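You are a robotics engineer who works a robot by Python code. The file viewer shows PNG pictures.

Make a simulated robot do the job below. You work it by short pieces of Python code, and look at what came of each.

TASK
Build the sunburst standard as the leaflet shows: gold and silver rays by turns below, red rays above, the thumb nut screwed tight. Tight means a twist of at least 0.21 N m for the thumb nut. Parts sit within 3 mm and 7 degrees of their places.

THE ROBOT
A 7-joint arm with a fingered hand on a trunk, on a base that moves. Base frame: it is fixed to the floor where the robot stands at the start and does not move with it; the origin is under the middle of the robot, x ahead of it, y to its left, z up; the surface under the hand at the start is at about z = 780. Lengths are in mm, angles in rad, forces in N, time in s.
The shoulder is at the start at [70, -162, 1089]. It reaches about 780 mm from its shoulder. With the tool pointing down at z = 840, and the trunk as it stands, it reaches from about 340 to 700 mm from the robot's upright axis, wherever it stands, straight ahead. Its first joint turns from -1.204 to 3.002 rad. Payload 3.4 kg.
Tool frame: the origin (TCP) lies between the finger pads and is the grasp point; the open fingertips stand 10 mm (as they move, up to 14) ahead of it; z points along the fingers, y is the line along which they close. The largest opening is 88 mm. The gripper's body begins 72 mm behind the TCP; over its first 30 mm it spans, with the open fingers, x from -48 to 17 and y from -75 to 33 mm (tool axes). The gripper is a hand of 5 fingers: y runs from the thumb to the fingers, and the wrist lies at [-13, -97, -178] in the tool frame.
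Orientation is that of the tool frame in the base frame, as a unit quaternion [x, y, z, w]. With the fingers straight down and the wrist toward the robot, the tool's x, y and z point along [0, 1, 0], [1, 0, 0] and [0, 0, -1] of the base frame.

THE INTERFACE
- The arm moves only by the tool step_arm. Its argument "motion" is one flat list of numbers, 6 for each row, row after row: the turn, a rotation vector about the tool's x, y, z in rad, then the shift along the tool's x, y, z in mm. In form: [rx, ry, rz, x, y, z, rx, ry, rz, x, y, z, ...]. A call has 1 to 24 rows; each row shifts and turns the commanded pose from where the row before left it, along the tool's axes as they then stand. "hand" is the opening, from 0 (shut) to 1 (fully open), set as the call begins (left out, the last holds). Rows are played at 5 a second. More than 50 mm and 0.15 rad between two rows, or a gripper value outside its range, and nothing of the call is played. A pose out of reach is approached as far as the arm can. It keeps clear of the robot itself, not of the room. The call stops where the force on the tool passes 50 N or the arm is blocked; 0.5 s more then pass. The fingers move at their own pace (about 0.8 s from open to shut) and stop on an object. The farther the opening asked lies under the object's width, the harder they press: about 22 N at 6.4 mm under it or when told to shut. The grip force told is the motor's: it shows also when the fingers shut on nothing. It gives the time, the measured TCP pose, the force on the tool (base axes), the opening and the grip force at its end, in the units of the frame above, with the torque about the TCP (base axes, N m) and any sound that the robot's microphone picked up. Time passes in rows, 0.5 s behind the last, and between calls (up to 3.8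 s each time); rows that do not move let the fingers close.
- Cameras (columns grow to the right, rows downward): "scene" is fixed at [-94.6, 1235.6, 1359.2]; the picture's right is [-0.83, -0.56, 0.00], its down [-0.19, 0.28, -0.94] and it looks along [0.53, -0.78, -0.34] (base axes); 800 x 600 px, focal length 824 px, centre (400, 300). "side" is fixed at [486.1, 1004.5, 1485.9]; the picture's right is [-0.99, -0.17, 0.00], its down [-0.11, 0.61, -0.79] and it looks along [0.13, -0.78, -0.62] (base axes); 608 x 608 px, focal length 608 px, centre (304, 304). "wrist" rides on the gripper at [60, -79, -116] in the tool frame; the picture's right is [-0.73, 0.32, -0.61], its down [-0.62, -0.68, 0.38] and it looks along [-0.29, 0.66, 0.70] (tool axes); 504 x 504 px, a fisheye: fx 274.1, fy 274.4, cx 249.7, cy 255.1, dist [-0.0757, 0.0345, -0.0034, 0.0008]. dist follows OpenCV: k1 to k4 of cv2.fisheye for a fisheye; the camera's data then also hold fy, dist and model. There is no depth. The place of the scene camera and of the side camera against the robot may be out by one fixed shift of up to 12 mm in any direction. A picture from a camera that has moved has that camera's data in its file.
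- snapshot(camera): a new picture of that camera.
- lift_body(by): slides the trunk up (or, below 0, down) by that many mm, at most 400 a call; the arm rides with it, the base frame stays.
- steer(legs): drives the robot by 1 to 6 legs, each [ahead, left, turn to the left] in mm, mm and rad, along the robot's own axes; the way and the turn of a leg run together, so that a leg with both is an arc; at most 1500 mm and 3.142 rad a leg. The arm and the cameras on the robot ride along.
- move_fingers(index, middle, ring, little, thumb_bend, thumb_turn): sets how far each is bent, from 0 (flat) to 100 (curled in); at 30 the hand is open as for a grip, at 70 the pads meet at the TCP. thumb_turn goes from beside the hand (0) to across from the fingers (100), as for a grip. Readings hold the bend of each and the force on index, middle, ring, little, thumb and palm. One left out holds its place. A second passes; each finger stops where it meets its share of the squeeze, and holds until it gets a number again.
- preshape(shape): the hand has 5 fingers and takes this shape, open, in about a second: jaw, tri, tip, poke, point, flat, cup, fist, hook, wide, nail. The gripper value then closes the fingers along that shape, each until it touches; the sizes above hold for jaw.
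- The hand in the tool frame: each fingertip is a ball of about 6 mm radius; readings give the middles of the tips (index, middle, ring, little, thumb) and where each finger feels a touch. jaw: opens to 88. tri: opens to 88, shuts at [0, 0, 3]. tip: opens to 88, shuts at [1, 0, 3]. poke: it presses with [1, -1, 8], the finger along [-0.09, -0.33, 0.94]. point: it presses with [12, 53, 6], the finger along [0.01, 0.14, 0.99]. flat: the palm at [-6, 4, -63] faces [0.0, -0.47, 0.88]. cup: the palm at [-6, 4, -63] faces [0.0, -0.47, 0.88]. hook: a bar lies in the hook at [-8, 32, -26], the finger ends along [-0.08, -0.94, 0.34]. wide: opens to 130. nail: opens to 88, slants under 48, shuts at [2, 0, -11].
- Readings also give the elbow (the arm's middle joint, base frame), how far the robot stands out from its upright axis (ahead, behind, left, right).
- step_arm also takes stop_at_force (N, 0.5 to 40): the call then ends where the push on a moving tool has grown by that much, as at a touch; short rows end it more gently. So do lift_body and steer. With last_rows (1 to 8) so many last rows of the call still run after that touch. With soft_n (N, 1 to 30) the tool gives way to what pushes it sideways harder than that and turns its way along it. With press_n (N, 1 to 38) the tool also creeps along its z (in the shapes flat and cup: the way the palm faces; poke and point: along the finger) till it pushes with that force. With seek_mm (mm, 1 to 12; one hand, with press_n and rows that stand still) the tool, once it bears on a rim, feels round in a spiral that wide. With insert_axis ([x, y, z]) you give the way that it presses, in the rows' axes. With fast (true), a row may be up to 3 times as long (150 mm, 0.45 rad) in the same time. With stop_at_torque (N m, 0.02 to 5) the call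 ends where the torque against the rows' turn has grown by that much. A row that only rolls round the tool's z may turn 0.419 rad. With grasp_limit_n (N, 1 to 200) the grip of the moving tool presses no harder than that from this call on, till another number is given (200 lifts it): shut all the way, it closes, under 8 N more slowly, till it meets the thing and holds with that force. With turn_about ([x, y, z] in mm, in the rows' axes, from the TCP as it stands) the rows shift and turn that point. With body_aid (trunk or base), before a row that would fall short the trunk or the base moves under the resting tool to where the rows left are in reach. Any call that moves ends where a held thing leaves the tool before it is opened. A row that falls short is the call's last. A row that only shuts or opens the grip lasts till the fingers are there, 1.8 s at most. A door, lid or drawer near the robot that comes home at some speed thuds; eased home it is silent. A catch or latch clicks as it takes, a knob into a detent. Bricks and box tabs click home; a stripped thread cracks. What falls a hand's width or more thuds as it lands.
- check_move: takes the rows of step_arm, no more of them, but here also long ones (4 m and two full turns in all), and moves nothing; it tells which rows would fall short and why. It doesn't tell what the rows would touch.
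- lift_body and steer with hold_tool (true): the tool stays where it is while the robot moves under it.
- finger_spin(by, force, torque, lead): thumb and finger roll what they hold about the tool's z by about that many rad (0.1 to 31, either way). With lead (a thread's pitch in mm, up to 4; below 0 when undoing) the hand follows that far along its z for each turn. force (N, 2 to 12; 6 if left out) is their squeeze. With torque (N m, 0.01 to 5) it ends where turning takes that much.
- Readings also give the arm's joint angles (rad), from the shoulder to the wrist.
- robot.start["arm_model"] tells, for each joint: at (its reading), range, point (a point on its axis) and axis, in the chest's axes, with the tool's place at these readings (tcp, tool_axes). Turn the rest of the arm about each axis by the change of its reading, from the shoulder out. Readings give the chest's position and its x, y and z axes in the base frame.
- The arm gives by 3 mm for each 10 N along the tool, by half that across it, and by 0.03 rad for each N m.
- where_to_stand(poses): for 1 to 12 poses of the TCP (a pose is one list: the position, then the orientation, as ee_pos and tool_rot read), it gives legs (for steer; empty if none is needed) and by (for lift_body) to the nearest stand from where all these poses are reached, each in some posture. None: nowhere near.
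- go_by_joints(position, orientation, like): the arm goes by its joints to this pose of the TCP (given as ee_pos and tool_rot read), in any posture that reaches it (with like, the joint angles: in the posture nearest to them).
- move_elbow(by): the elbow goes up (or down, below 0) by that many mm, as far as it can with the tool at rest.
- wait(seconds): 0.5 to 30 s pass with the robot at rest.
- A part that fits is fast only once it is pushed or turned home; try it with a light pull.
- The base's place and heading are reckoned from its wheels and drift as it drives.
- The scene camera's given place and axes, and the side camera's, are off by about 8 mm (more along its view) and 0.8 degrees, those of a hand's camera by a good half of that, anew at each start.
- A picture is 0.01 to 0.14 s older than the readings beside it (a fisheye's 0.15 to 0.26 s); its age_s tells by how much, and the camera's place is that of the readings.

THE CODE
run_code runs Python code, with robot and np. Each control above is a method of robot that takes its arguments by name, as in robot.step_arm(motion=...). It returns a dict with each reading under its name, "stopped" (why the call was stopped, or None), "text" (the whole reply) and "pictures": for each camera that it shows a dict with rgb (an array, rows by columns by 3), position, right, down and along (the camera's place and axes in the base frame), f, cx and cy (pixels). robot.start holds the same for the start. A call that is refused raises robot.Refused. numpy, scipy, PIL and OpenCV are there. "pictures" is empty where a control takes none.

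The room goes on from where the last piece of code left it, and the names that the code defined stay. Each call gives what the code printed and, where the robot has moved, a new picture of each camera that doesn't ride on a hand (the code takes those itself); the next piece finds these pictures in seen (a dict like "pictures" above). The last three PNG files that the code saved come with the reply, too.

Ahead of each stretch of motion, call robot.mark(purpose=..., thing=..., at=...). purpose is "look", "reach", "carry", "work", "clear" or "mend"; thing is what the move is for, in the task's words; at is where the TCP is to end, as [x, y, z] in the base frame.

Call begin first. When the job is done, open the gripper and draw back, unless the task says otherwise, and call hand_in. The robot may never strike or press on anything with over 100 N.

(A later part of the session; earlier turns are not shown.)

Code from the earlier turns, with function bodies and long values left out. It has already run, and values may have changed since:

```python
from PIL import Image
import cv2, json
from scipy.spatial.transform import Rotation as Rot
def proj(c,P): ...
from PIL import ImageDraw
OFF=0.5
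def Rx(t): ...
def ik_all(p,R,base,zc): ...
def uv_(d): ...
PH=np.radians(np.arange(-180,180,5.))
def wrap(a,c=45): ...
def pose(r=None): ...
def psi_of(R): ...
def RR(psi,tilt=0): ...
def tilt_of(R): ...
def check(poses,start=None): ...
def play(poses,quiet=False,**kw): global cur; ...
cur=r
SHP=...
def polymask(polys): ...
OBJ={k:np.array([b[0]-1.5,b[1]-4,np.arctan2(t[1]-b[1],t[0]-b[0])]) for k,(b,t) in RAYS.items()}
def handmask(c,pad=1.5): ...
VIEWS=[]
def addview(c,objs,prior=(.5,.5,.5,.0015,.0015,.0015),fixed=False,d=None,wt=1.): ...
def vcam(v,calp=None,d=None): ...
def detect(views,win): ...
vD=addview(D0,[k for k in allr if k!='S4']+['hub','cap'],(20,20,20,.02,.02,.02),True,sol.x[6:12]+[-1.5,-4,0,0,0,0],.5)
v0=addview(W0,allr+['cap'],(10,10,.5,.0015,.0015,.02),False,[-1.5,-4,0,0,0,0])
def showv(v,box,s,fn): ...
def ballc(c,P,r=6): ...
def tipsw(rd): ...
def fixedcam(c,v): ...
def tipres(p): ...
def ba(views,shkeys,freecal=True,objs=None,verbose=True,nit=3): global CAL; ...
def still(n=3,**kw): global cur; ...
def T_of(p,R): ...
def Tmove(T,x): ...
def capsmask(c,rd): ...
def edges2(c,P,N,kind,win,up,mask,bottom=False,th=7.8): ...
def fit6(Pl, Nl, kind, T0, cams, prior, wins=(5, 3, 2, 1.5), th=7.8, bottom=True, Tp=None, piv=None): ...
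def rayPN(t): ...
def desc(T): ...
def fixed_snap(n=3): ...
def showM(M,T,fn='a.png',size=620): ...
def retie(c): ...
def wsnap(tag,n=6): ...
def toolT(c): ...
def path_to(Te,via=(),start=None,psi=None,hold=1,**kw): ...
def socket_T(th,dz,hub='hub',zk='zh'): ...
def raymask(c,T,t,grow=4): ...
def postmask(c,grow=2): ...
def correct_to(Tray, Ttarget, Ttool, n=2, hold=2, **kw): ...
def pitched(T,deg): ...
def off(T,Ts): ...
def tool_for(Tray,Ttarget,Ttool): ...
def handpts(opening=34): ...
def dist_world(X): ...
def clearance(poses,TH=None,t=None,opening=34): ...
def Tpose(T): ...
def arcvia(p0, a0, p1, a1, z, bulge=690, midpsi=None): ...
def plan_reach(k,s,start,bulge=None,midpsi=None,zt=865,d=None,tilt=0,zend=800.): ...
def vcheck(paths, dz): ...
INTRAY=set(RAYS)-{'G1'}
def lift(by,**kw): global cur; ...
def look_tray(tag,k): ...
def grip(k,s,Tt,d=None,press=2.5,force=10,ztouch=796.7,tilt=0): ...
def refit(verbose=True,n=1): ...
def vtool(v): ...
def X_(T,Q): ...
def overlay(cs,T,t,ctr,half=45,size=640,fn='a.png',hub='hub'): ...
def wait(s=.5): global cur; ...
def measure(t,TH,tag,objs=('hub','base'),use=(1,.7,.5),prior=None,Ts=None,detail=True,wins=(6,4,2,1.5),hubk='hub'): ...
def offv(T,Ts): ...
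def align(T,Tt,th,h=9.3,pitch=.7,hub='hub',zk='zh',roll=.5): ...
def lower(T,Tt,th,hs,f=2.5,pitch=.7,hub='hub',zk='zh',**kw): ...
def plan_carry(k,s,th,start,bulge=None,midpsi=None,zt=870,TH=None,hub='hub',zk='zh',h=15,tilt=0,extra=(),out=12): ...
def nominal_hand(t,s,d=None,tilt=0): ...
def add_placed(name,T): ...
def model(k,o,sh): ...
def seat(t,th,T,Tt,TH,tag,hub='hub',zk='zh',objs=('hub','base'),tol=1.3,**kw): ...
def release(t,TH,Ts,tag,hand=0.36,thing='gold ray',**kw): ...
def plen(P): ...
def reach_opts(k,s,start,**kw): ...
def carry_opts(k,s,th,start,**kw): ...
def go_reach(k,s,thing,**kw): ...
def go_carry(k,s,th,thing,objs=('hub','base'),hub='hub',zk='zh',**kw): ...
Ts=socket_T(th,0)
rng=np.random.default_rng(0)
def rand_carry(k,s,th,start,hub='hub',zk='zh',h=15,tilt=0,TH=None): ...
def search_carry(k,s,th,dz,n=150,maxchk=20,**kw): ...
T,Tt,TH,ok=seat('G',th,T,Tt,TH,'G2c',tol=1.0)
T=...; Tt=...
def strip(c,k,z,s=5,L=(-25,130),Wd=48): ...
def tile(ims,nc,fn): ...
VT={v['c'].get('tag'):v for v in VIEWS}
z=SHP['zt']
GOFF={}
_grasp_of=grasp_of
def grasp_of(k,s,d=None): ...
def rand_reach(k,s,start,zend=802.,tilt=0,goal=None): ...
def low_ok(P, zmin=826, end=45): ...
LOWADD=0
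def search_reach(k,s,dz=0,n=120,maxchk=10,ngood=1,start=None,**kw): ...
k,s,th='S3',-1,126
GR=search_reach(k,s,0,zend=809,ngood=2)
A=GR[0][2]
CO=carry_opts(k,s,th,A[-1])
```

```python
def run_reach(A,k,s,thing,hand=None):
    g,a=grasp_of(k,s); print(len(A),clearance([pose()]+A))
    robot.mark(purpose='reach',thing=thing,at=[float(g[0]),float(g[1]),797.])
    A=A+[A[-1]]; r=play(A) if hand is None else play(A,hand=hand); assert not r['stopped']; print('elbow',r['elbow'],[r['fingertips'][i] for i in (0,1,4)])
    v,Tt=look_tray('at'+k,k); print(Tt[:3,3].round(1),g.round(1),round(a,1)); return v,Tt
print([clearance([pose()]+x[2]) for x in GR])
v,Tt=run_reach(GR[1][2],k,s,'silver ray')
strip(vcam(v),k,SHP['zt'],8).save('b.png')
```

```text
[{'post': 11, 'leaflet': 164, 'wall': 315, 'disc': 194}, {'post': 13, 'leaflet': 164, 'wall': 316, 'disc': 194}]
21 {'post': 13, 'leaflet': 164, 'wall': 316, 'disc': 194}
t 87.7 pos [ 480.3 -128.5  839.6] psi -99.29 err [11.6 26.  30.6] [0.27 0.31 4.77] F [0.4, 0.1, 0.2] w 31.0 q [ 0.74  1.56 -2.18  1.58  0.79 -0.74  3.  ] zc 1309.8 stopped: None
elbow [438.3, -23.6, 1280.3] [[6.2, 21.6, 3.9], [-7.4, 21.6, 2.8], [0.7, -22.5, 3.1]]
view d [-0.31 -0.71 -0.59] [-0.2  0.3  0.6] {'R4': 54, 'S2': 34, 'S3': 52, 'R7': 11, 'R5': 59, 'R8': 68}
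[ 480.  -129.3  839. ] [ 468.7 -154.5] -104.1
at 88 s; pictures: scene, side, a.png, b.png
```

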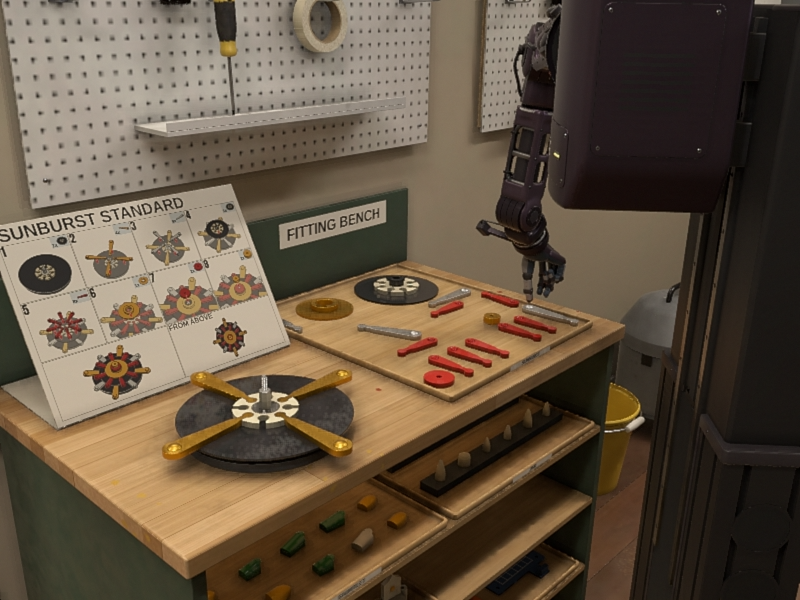

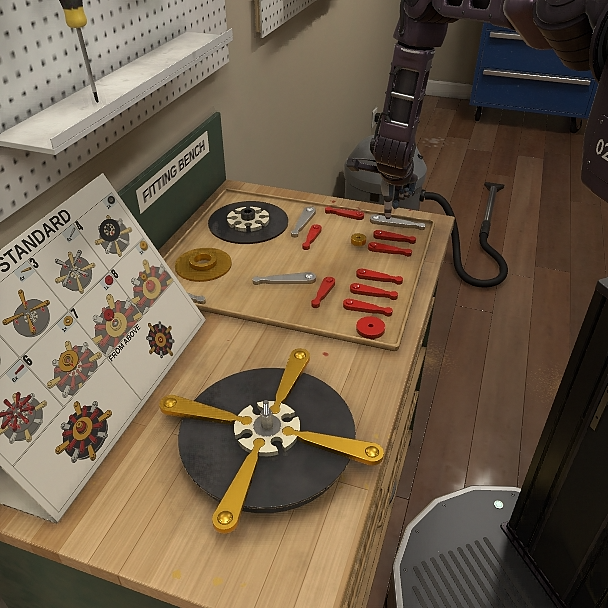

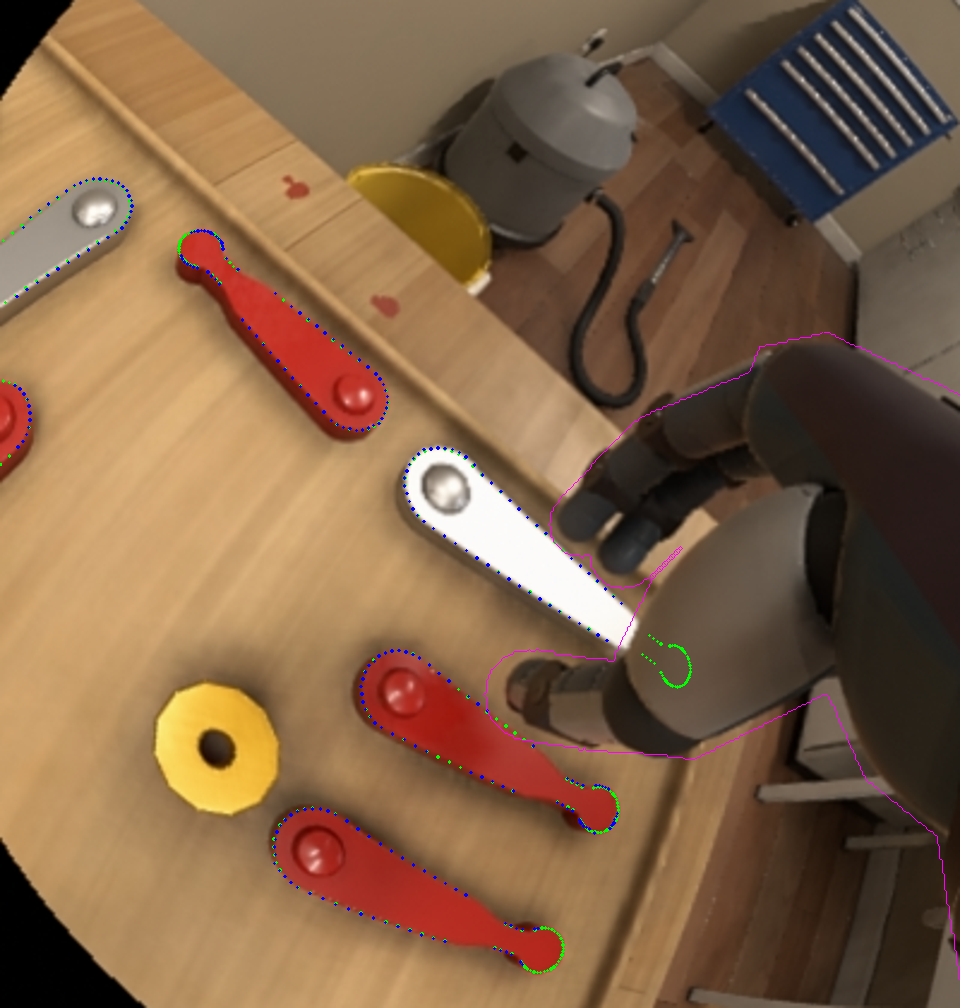

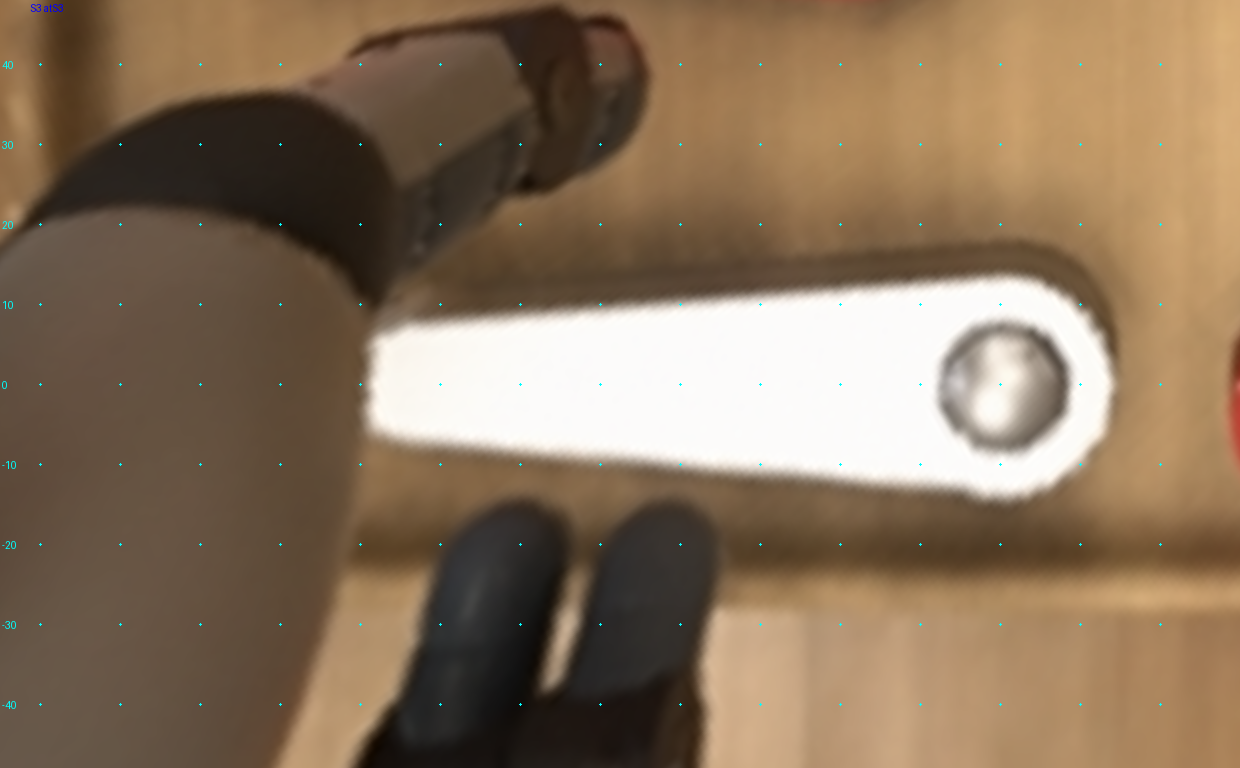

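```python
print(cur['text'][-700:])
def base_now(): return cur['robot x, y, heading'],cur['chest position'][2]
def manifold(p,R,dz=0,sel=None):
    b,zc=base_now(); r=ik_all(np.array(p),R,b,zc+dz); Q,m,EL=r; n=len(PH)
    for br in range(4):
        for i in range(br*n,(br+1)*n,2):
            if m[i]>0 and (sel is None or sel(Q[i])): print(br,int(np.degrees(PH[i%n])),Q[i].round(2),'m %.2f'%m[i],'elbow z',round(EL[i,2]+zc+dz))
g,a=grasp_of(k,s)
A=path_to(T_of([*g,809],RR(a)),[(*g,830,a)],psi=a); print(check(A))
p,R=pose(); print('now'); manifold(p,R,sel=lambda q:q[2]<0); print('goal'); manifold([*g,800],RR(a),sel=lambda q:q[2]<0)
```

```text
rces: [0.0, 0.0, 0.0, 0.0, 0.0, 0.0]
fingertips: [[6.2, 21.6, 3.9], [-7.4, 21.6, 2.8], [-21.2, -5.9, -45.7], [-30.0, -7.0, -52.6], [0.7, -22.5, 3.1]]
joint angles: [0.735, 1.559, -2.176, 1.58, 0.791, -0.744, 3.002]
elbow: [438.3, -23.6, 1280.3]
out of reach, approached as far as the arm can: row 20 (row 20: joint 3, 7 at its end (1 is at the shoulder); short by 31.0 mm and 0.07 rad)
joints allow a turn about the tool's z of: [1.745, 0.0]
trunk travel left (down, up): [-795.0, 145.0]
robot x, y, heading: [146.9, 346.0, 0.513]
stands out: [261.0, 261.0, 261.0, 622.0]
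chest position: [146.3, 344.3, 1309.8]
chest axes: [[0.8715, 0.4905, 0.0005], [-0.4905, 0.8715, 0.0026], [0.0009, -0.0025, 1.0]]

now
0 -100 [-1.14  1.51 -0.23  1.56  0.79 -0.79  2.91] m 0.02 elbow z 1274
1 -100 [-1.14  1.51 -0.23  1.56 -2.35  0.79 -0.23] m 0.02 elbow z 1274
2 -20 [ 2.33  2.49 -2.55  1.56  0.3  -1.37  1.93] m 0.02 elbow z 1131
3 -20 [ 2.33  2.49 -2.55  1.56 -2.84  1.37 -1.21] m 0.02 elbow z 1131
goal
0 -100 [-0.14  1.41 -1.31  1.32  0.91 -0.66  2.9 ] m 0.10 elbow z 1233
0 -90 [-0.6   1.36 -0.72  1.32  0.86 -0.75  2.79] m 0.22 elbow z 1229
0 -80 [-0.8   1.27 -0.38  1.32  0.8  -0.83  2.68] m 0.32 elbow z 1221
0 -70 [-0.88  1.18 -0.16  1.32  0.74 -0.91  2.57] m 0.27 elbow z 1211
0 -59 [-0.9   1.08 -0.    1.32  0.67 -0.99  2.46] m 0.25 elbow z 1197
1 -119 [ 0.82  1.33 -2.55  1.32 -2.19  0.48  0.01] m 0.01 elbow z 1233
1 -110 [ 0.46  1.4  -2.05  1.32 -2.2   0.57 -0.12] m 0.51 elbow z 1235
1 -100 [-0.14  1.41 -1.31  1.32 -2.24  0.66 -0.24] m 0.63 elbow z 1233
1 -90 [-0.6   1.36 -0.72  1.32 -2.28  0.75 -0.35] m 0.55 elbow z 1229
1 -80 [-0.8   1.27 -0.38  1.32 -2.34  0.83 -0.46] m 0.35 elbow z 1221
1 -70 [-0.88  1.18 -0.16  1.32 -2.4   0.91 -0.57] m 0.27 elbow z 1211
1 -59 [-0.9   1.08 -0.    1.32 -2.47  0.99 -0.68] m 0.25 elbow z 1197
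2 -10 [ 2.45  2.52 -2.57  1.32  0.25 -1.25  1.9 ] m 0.00 elbow z 1108
at 88 s; pictures: scene, side
```

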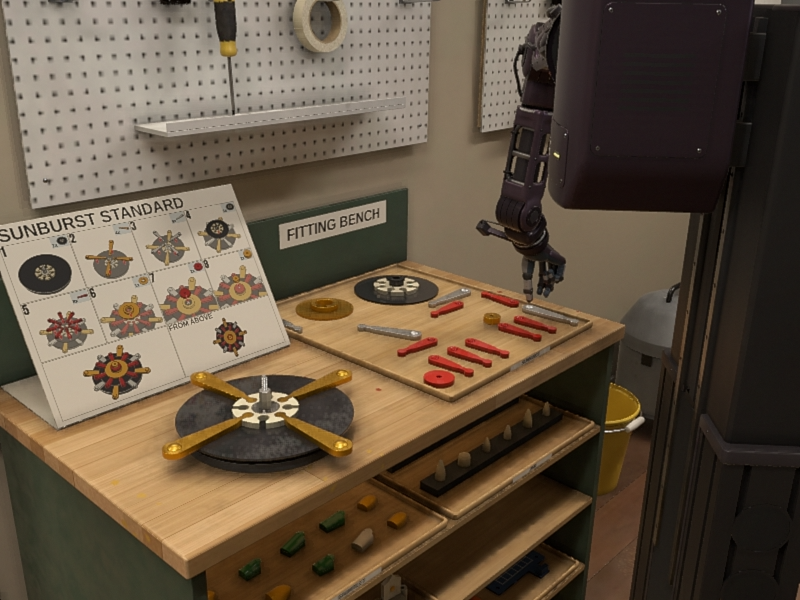

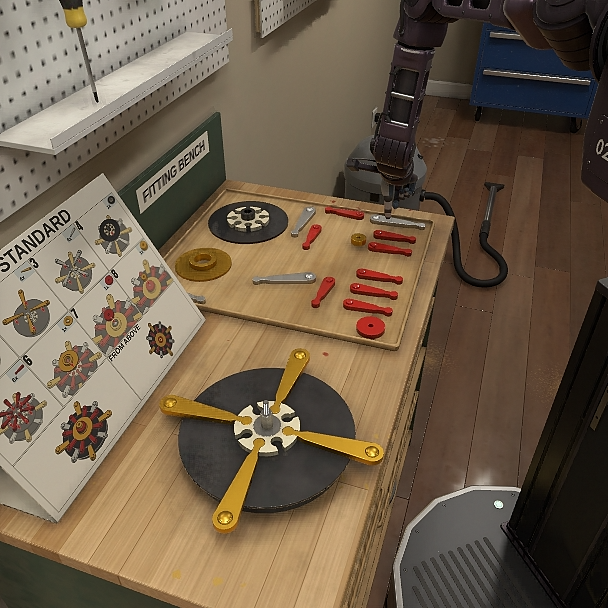

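```python
def cmd_offset():
    r=robot.check_move(motion=[0.]*6); F=np.array(r['fingertips at the last pose, as now bent (base frame)']); return (F-tipsw(cur)).mean(0)
print(cmd_offset())
_play=play
def play(poses,quiet=False,**kw):
    r=_play(poses,quiet,**kw); sh=[k for k in r if 'out of reach' in k]
    if sh: print('!!',sh[0],r[sh[0]]); r['short']=True
    return r
if np.linalg.norm(cmd_offset())<3:
    A=path_to(T_of([*g,809],RR(a)),[(*g,832,a)],psi=a,vmax=12,hold=2); print(len(A),check(A))
    B=plan_carry(k,s,th,A[-1],640,None,885); print(vcheck([A,B],0))
    r=play(A); v,Tt=look_tray('atS3b',k); print(Tt[:3,3].round(1),g.round(1),round(a,1),r['elbow'])
```

```text
[-0.74404294 -0.35028488  0.24075382]
8 

t 89.4 pos [ 467.9 -155.3  809. ] psi -104.36 err [-0.8 -0.8  0. ] [ 0.11 -0.01 -0.31] F [0.3, 0.2, 0.0] w 31.0 q [ 0.43  1.45 -1.98  1.38  0.91 -0.61  3.02] zc 1309.7 stopped: None
view d [0.3  0.21 0.2 ] [ 0.   0.  -2.1] {'R4': 42, 'S3': 45, 'R5': 34, 'R8': 54}
[ 468.1 -154.9  809.2] [ 468.7 -154.5] -104.1 [447.1, -14.4, 1244.8]
at 89 s; pictures: scene, side, a.png
```

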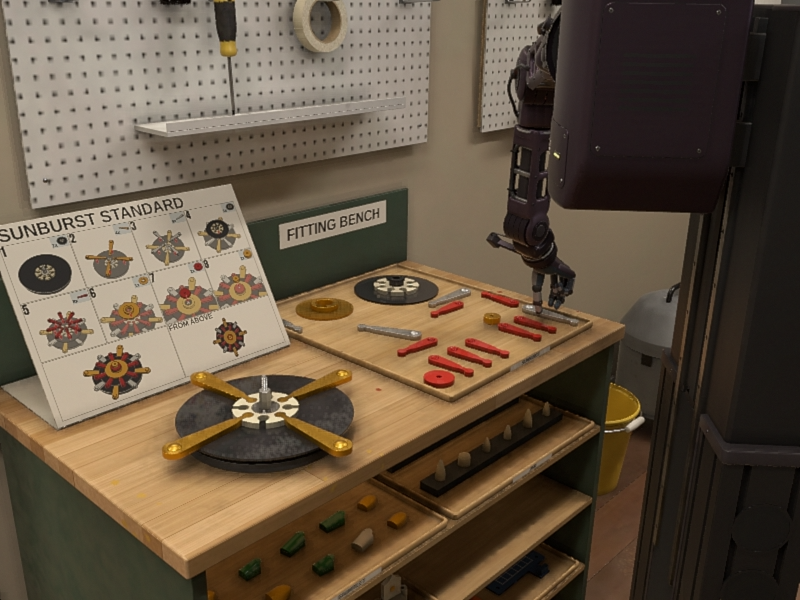

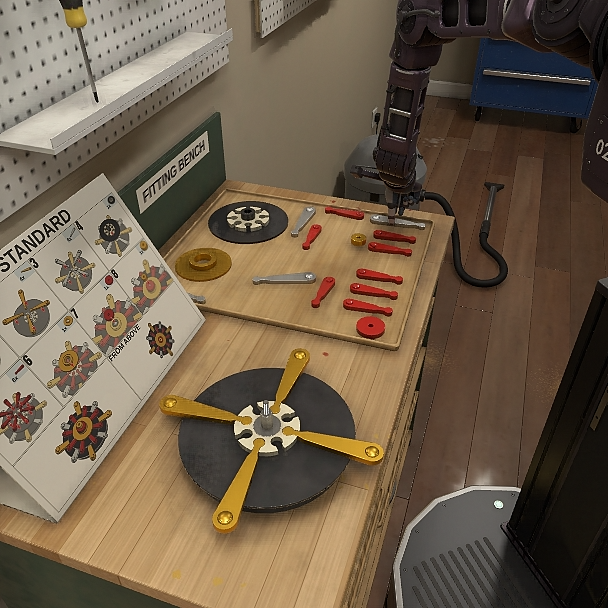

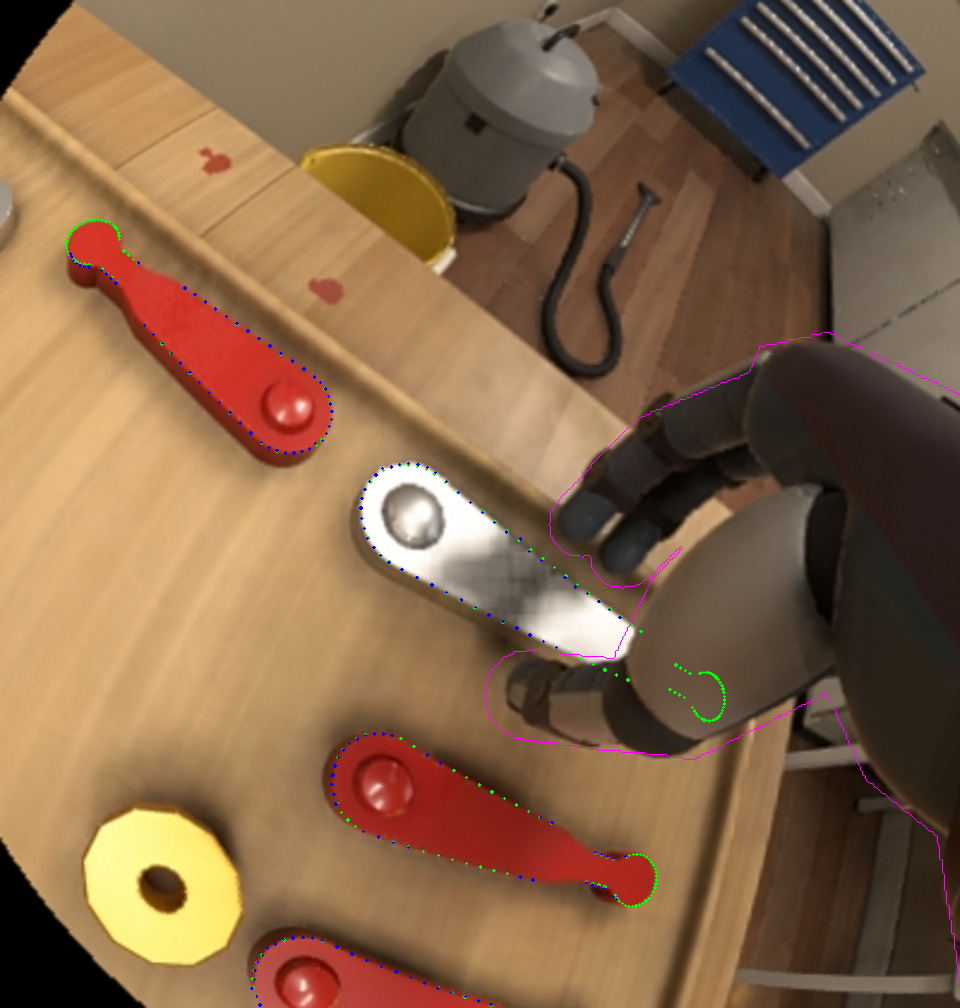

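```python
def scoop(k,s,Tt,steps,f=4):
    g0,a=_grasp_of(k,s); p,R=pose(); Rn=RR(a)@Tt[:3,:3].T@R
    P=[(p+np.r_[g0+o*uv_(a),z]-Tt[:3,3],Rn) for o,z in steps]; P+=[P[-1]]
    c_=check(P); assert not c_,c_
    r=play(P,stop_at_force=f); print(r['finger forces'],r.get('touch')); return r
r=scoop(k,s,Tt,[(-5.3,804.5),(-5.3,801.2),(-8,800.8),(-10.3,800.3),(-9,797.3)])
if not r['stopped']:
    r=still(2,press_n=2.5)
    r=still(4,hand=0,press_n=2.5,grasp_limit_n=10)
c=wsnap('gripS3'); Image.fromarray(c['rgb']).crop((60,130,360,430)).resize((900,900),Image.BICUBIC).save('a.png')
```

```text
t 90.8 pos [ 470.4 -148.7  797.4] psi -103.89 err [0.7 1.6 0.3] [ 0.07 -0.19  0.08] F [-0.1, -0.5, -0.1] w 31.0 q [ 0.42  1.41 -1.98  1.34  0.91 -0.6   3.03] zc 1309.7 stopped: None
[0.0, 0.0, 0.0, 0.0, 0.0, 0.0] None
t 91.5 [469.8, -150.1, 795.4] F [0.2, -0.5, 1.1] M [-0.06, 0.01, 0.03] w 31.0 grip 0.0 [0.0, 0.3, 0.1, 0.0, 0.1, 0.1] tips [[6.2, 21.6, 3.9], [-7.4, 21.6, 2.8], [0.7, -22.5, 3.1]] touch None None {'mean force': [-0.21, 0.06, 0.31]}
t 93.3 [469.8, -149.9, 795.1] F [0.5, -0.2, 2.7] M [-0.03, 0.0, 0.0] w 16.6 grip 10.2 [5.7, 4.1, 0.0, 0.0, 11.4, 0.1] tips [[7.2, 12.7, 2.2], [-8.0, 13.2, 2.7], [-0.7, -15.2, 1.9]] touch [[7.3, 9.3, 4.6], [-8.5, 9.4, 2.8], None, None, [1.2, -12.0, 3.8]] None {'mean force': [-0.11, 0.0, 2.35]}
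at 93 s; pictures: scene, side, a.png
```

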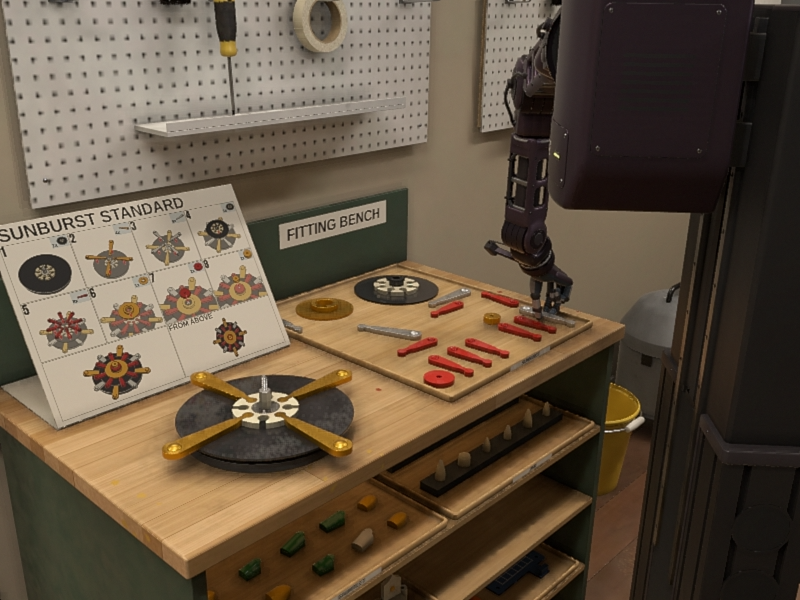

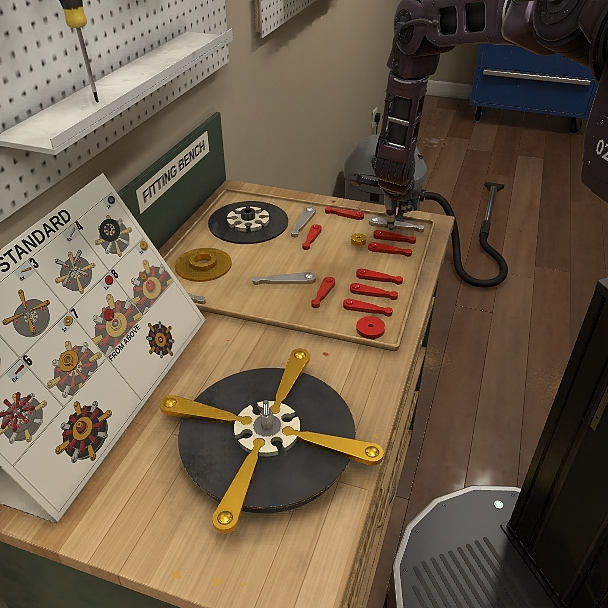

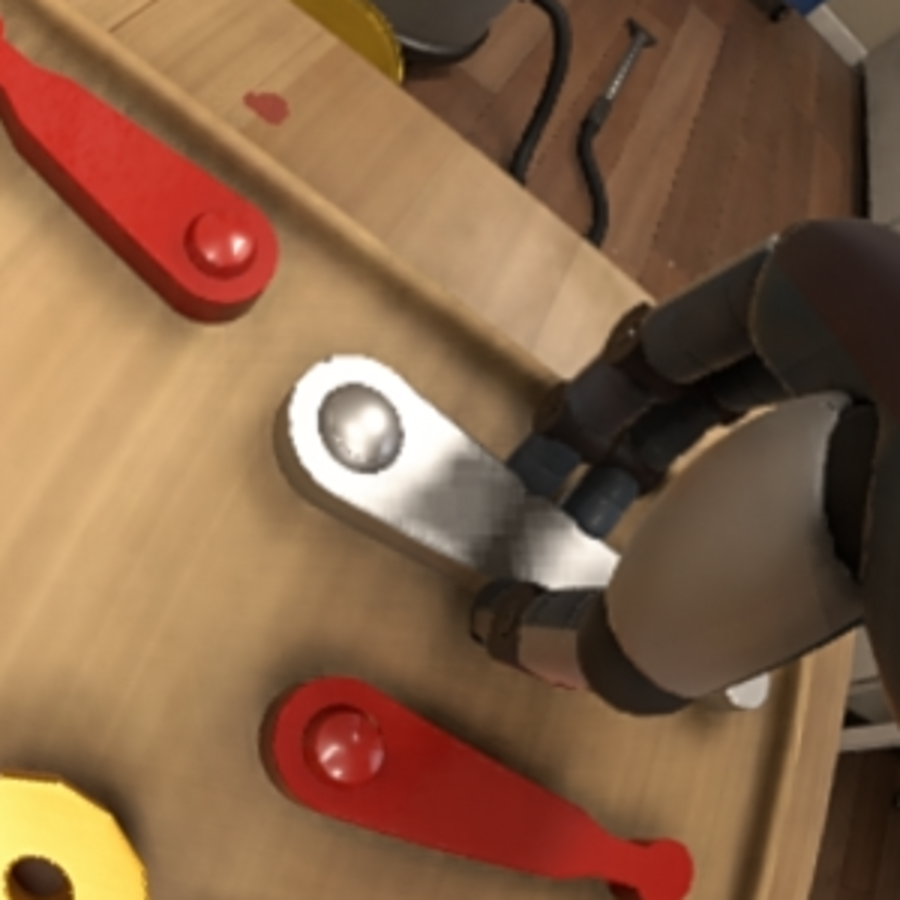

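```python
def robust(B,dz=0):
    for d in (0,-14,14):
        c_=vcheck([B],dz+d)
        if c_: return '%+d %s'%(d,c_[c_.find('('):][:60])
    return ''
def best_carry(k,s,th,dz=0,n=100,maxchk=14,hub='hub',zk='zh',TH=None,tilt=0):
    p,R=pose(); st_=(p+[0,0,dz],R); TH0=nominal_hand(k[0],s,None,tilt) if TH is None else TH
    C=[(sc,par,B) for sc,par,B in carry_opts(k,s,th,st_,hub=hub,zk=zk,TH=TH,tilt=tilt)] if dz==0 else []
    for i in range(n):
        B,via=rand_carry(k,s,th,st_,hub=hub,zk=zk,TH=TH,tilt=tilt); C.append((len(B)+plen(B)/100,np.round(via)[:,:4].tolist(),B))
    C=[x for x in C if low_ok([st_]+x[2],end=60)]; C.sort(key=lambda x:x[0]); m=0
    for sc,par,B in C:
        cl=clearance(B,TH0,k[0],24)
        if min(cl.values())<12: continue
        c_=robust(B,dz); m+=1; print('carry',dz,round(sc,1),par,cl['post'],c_)
        if not c_: return B
        if m>=maxchk: break
    return None
def run_carry(B,k,s,th,thing,objs=('hub','base'),hub='hub',zk='zh',TH=None):
    INTRAY.discard(k); robot.mark(purpose='carry',thing=thing,at=[float(B[-1][0][0]),float(B[-1][0][1]),float(B[-1][0][2]-15)])
    r=play(B); print(r['finger forces'],r.get('touch'),'elbow',r['elbow']); assert not r['stopped'] and not r.get('short')
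    return measure(k[0],nominal_hand(k[0],s) if TH is None else TH,'hover'+k,objs=objs,Ts=socket_T(th,0,hub,zk),hubk=hub)
B=best_carry(k,s,th); Ts=socket_T(th,0)
if B: T,Tt,TH,v,cams=run_carry(B,k,s,th,'silver ray')
```

```text
carry 0 32.4 [[470.0, -150.0, 845.0, -104.0], [565.0, 77.0, 863.0, -74.0], [558.0, 564.0, 868.0, 33.0]] 14 +0 (row 12: joint 3, 6, 7 at its end (1 is at the shoulder); sh
carry 0 32.6 [[470.0, -150.0, 845.0, -104.0], [583.0, 257.0, 868.0, -42.0], [554.0, 569.0, 902.0, 33.0]] 14 -14 (row 10: joint 3, 6, 7 at its end (1 is at the shoulder); sh
carry 0 33.0 [[470.0, -150.0, 845.0, -104.0], [665.0, 171.0, 851.0, -27.0], [552.0, 572.0, 915.0, 33.0]] 14 
t 99.4 pos [574.8 540.8 830.2] psi 33.44 err [ 0.2  0.1 -2.1] [0.21 0.15 0.11] F [0.4, 0.8, -0.9] w 15.3 q [ 0.92  0.48 -1.76  1.61  0.2  -1.05  1.6 ] zc 1309.2 stopped: None
[5.0, 4.4, 0.1, 0.1, 9.3, 0.0] [[7.2, 9.1, 2.8], [-6.3, 9.3, 3.0], None, None, [-0.7, -11.4, 2.5]] elbow [538.3, 247.7, 1131.3]
view d [ 0.21 -0.04 -1.27] [0.2 0.4 0.1] {'hub': 116, 'base': 26}
  wrist  offset along -0.22 across -3.21 height 10.92 yaw 2.44  pitch(ball down+) 0.61 roll -0.17 [0.19 1.33 1.52] [(32, 0.12)]
  fixed  offset along 0.34 across -3.67 height 11.31 yaw 2.89  pitch(ball down+) -0.03 roll -0.63 [0.57 0.32 0.42] [(36, 0.07), (73, 0.17)]
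  all    offset along -0.16 across -3.55 height 11.10 yaw 2.54  pitch(ball down+) 0.26 roll -0.37 [0.15 0.28 0.32] [(32, 0.13), (36, 0.17), (74, 0.25)]
  in hand: ball [-59.9   4.2   1.1] grasp pt [-0.1 -0.9  1.2]
at 99 s; pictures: scene, side, a.png
```

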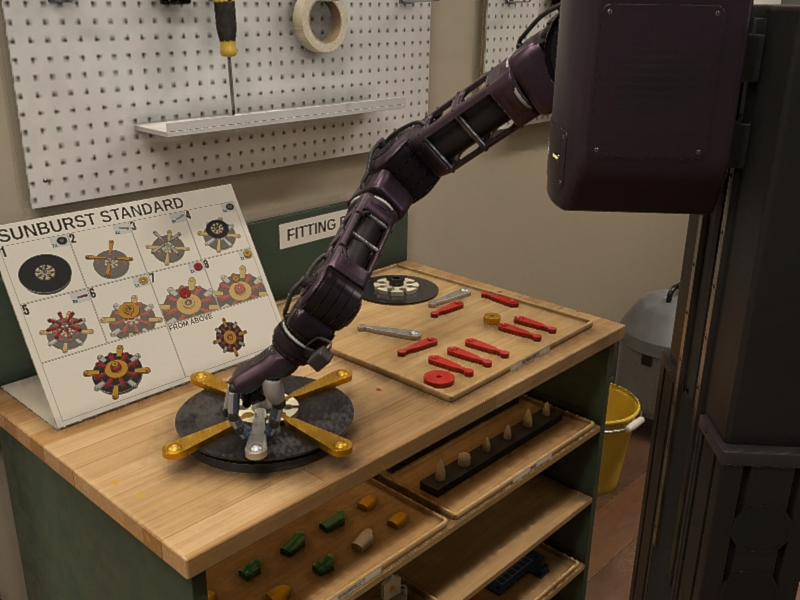

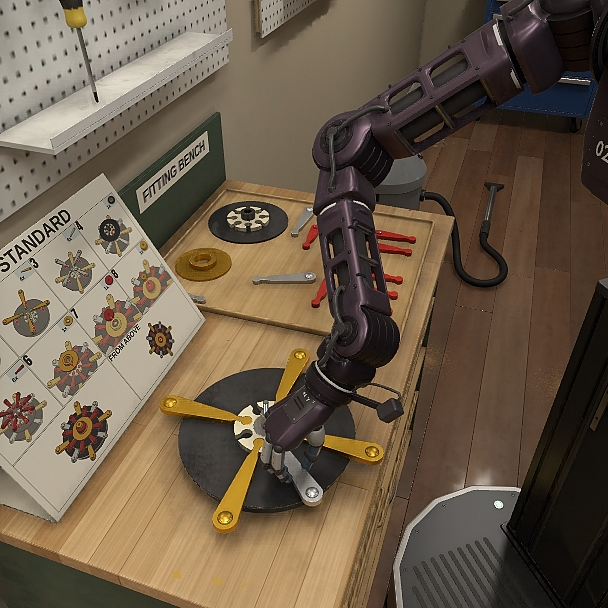

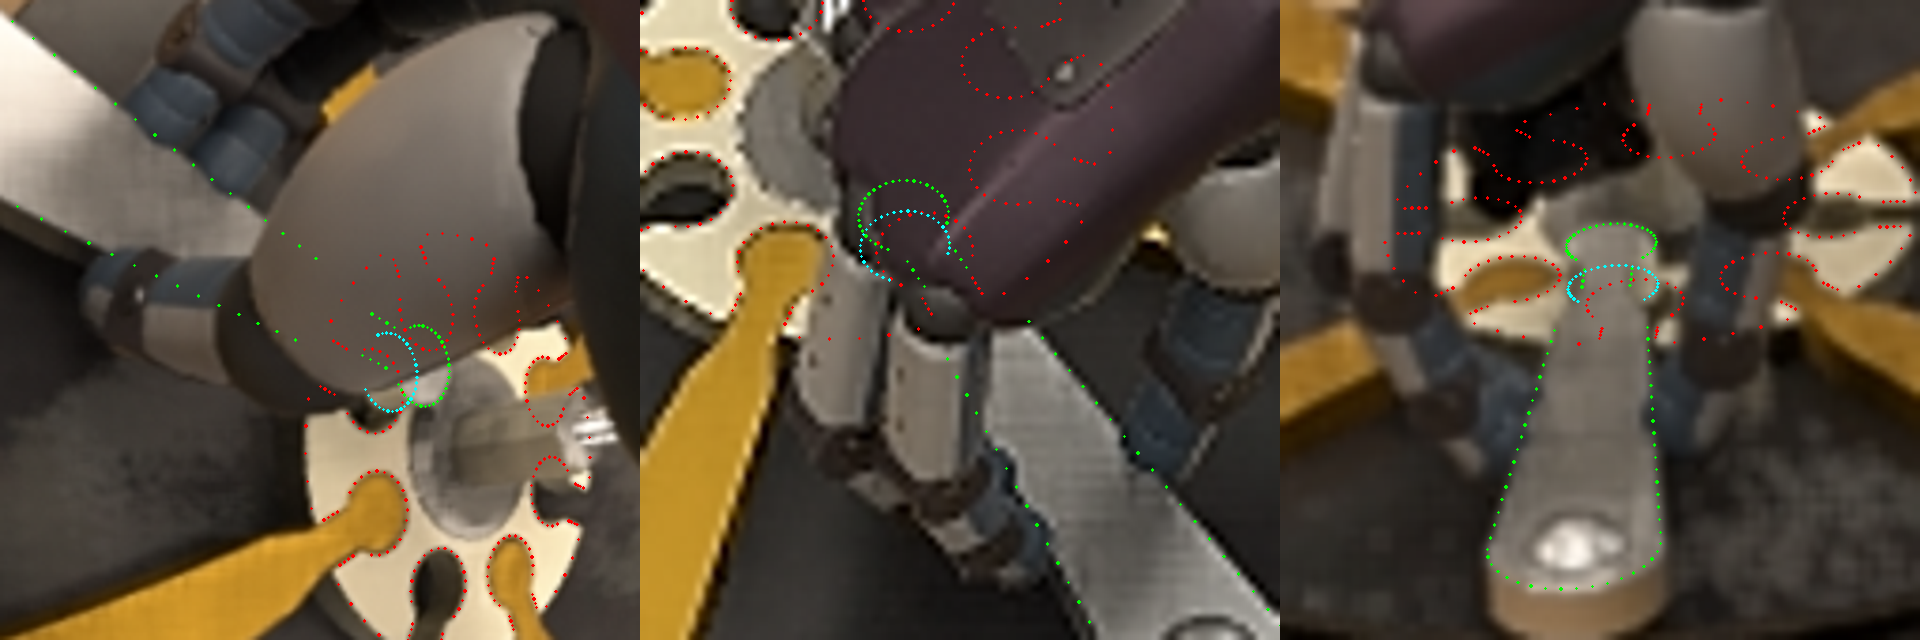

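```python
T,Tt,TH,ok=seat('S',th,T,Tt,TH,'S3'); print(ok)
if ok:
    T,Tt,TH2,v,cams=release('S',TH,Ts,'relS3',hand=0.34,thing='silver ray'); add_placed('pS126',T)
```

```text
t 100.1 pos [574.  538.4 828. ] psi 30.77 err [ 0.  -2.  -0.9] [-0.28  0.01 -0.13] F [-0.3, 0.3, -1.1] w 15.3 q [ 0.91  0.48 -1.75  1.6   0.21 -1.08  1.62] zc 1309.2 stopped: None
view d [1.57 1.25 0.34] [-0.  -1.7  3.9] {'hub': 112, 'base': 26}
  wrist  offset along -1.38 across -1.15 height 10.14 yaw 0.09  pitch(ball down+) 0.78 roll -0.06 [0.19 1.29 1.51] [(32, 0.1)]
  fixed  offset along -0.84 across 0.26 height 9.88 yaw 0.22  pitch(ball down+) 0.10 roll 0.17 [0.58 0.38 0.43] [(38, 0.08), (75, 0.15)]
  all    offset along -0.79 across 0.28 height 9.93 yaw 0.17  pitch(ball down+) 0.14 roll -0.23 [0.25 0.36 0.34] [(5, 0.43), (38, 0.08), (75, 0.16)]
  in hand: ball [-59.5   2.7   1.8] grasp pt [ 0.3 -2.5  2.1]
t 102.2 pos [573.5 540.  820.5] psi 30.83 err [-0.4  0.7  1.8] [ 0.04 -0.13  0.23] F [0.2, 0.1, 1.4] w 15.3 q [ 0.91  0.46 -1.77  1.57  0.2  -1.04  1.65] zc 1309.5 stopped: stopped in row 7: the force on the tool changed by as much as was asked; the commanded pose now lies on the row's line, as far along as the tool got
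[4.5, 5.4, 0.0, 0.0, 9.8, 0.0] [[8.5, 8.7, 3.0], [-7.1, 9.3, 3.2], None, None, [1.0, -10.9, 1.8]]
view d [ 0.73  0.66 -0.78] [ 0.4 -0.4  0.7] {'hub': 107, 'base': 24}
  wrist  offset along 1.00 across -1.95 height 3.27 yaw 0.88  pitch(ball down+) -1.79 roll 0.36 [0.16 1.35 1.66] [(32, 0.16)]
  fixed  offset along 1.93 across 0.17 height 8.33 yaw -0.49  pitch(ball down+) -5.37 roll 0.10 [0.57 0.36 0.49] [(38, 0.05), (70, 0.16)]
  all    offset along 1.32 across 0.13 height 8.07 yaw -0.65  pitch(ball down+) -5.22 roll 0.26 [0.13 0.27 0.35] [(35, 0.14), (38, 0.14), (73, 0.17)]
  in hand: ball [-58.7   3.7  -5.9] grasp pt [ 0.8 -0.8  0.8]
False
at 102 s; pictures: scene, side, a.png
```

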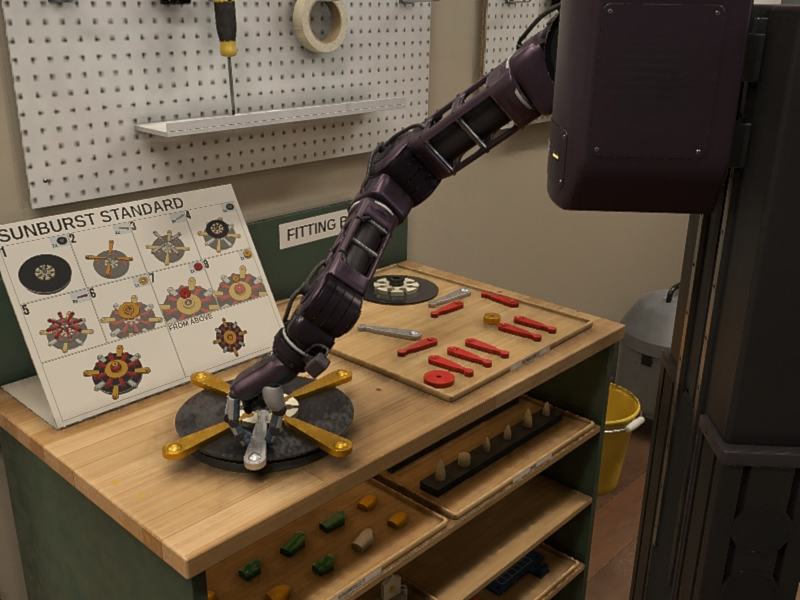

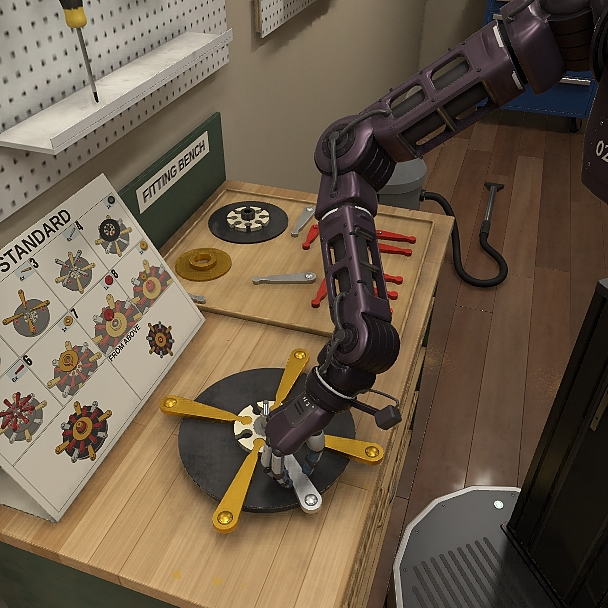

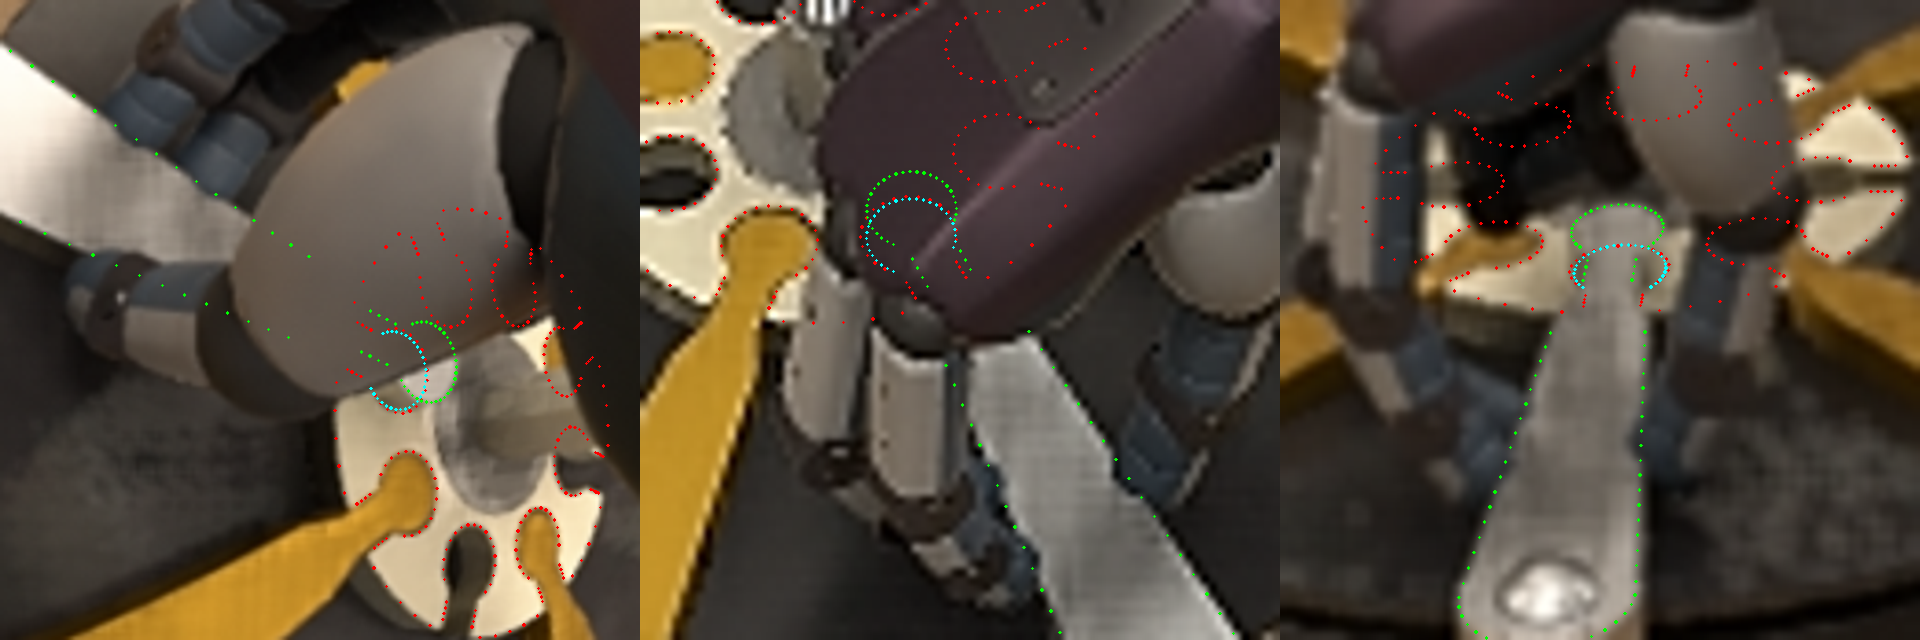

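```python
robot.mark(purpose='mend',thing='silver ray',at=[574.,540.,819.])
def align(T,Tt,th,h=9.3,pitch=.7,hub='hub',zk='zh',roll=.5,hold=2):
    p,R=pose(); Tg=pitched(socket_T(th,h,hub,zk),pitch)@T_of(np.zeros(3),Rx(np.arcsin(T[2,1])*(1-roll)))
    pe,Re=tool_for(T,Tg,Tt); w=Rot.from_matrix(R.T@Re).as_rotvec()
    st_=((.6,.35),(1,.75),(1,1)) if pe[2]-p[2]<-3 else (((.35,.45),(.7,.85),(1,1)) if pe[2]-p[2]>3 else ((.6,.5),(1,1)))
    P=[(p+(pe-p)*[a,a,b],R@Rot.from_rotvec(w*a).as_matrix()) for a,b in st_]
    P+=[P[-1]]*hold; c_=check(P)
    if c_: print('SHORT',c_); return None
    return play(P)
r=align(T,Tt,th,h=9.0)
T,Tt,TH,v,cams=measure('S',TH,'S3c',Ts=Ts)
```

```text
t 103.3 pos [574.2 540.7 826.4] psi 31.48 err [ 0.5  1.9 -1.1] [-0.14  0.17 -0.06] F [1.2, -0.4, -0.2] w 15.3 q [ 0.9   0.52 -1.74  1.6   0.2  -0.94  1.66] zc 1309.5 stopped: None
view d [-0.35 -0.29  0.49] [-0.2  0.1 -0.1] {'hub': 103, 'base': 26}
  wrist  offset along 1.16 across 0.10 height 7.31 yaw 0.02  pitch(ball down+) 2.33 roll 0.61 [0.15 0.47 0.85] [(33, 0.1)]
  fixed  offset along 1.29 across -0.13 height 8.02 yaw 0.07  pitch(ball down+) 1.22 roll 1.50 [0.62 0.47 0.45] [(41, 0.06), (51, 0.11)]
  all    offset along 1.21 across 0.15 height 7.94 yaw -0.28  pitch(ball down+) 1.40 roll 0.31 [0.14 0.28 0.34] [(35, 0.14), (41, 0.06), (50, 0.16)]
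  in hand: ball [-58.7   3.7  -4.8] grasp pt [ 0.8 -0.6  1.3]
at 103 s; pictures: scene, side, a.png
```

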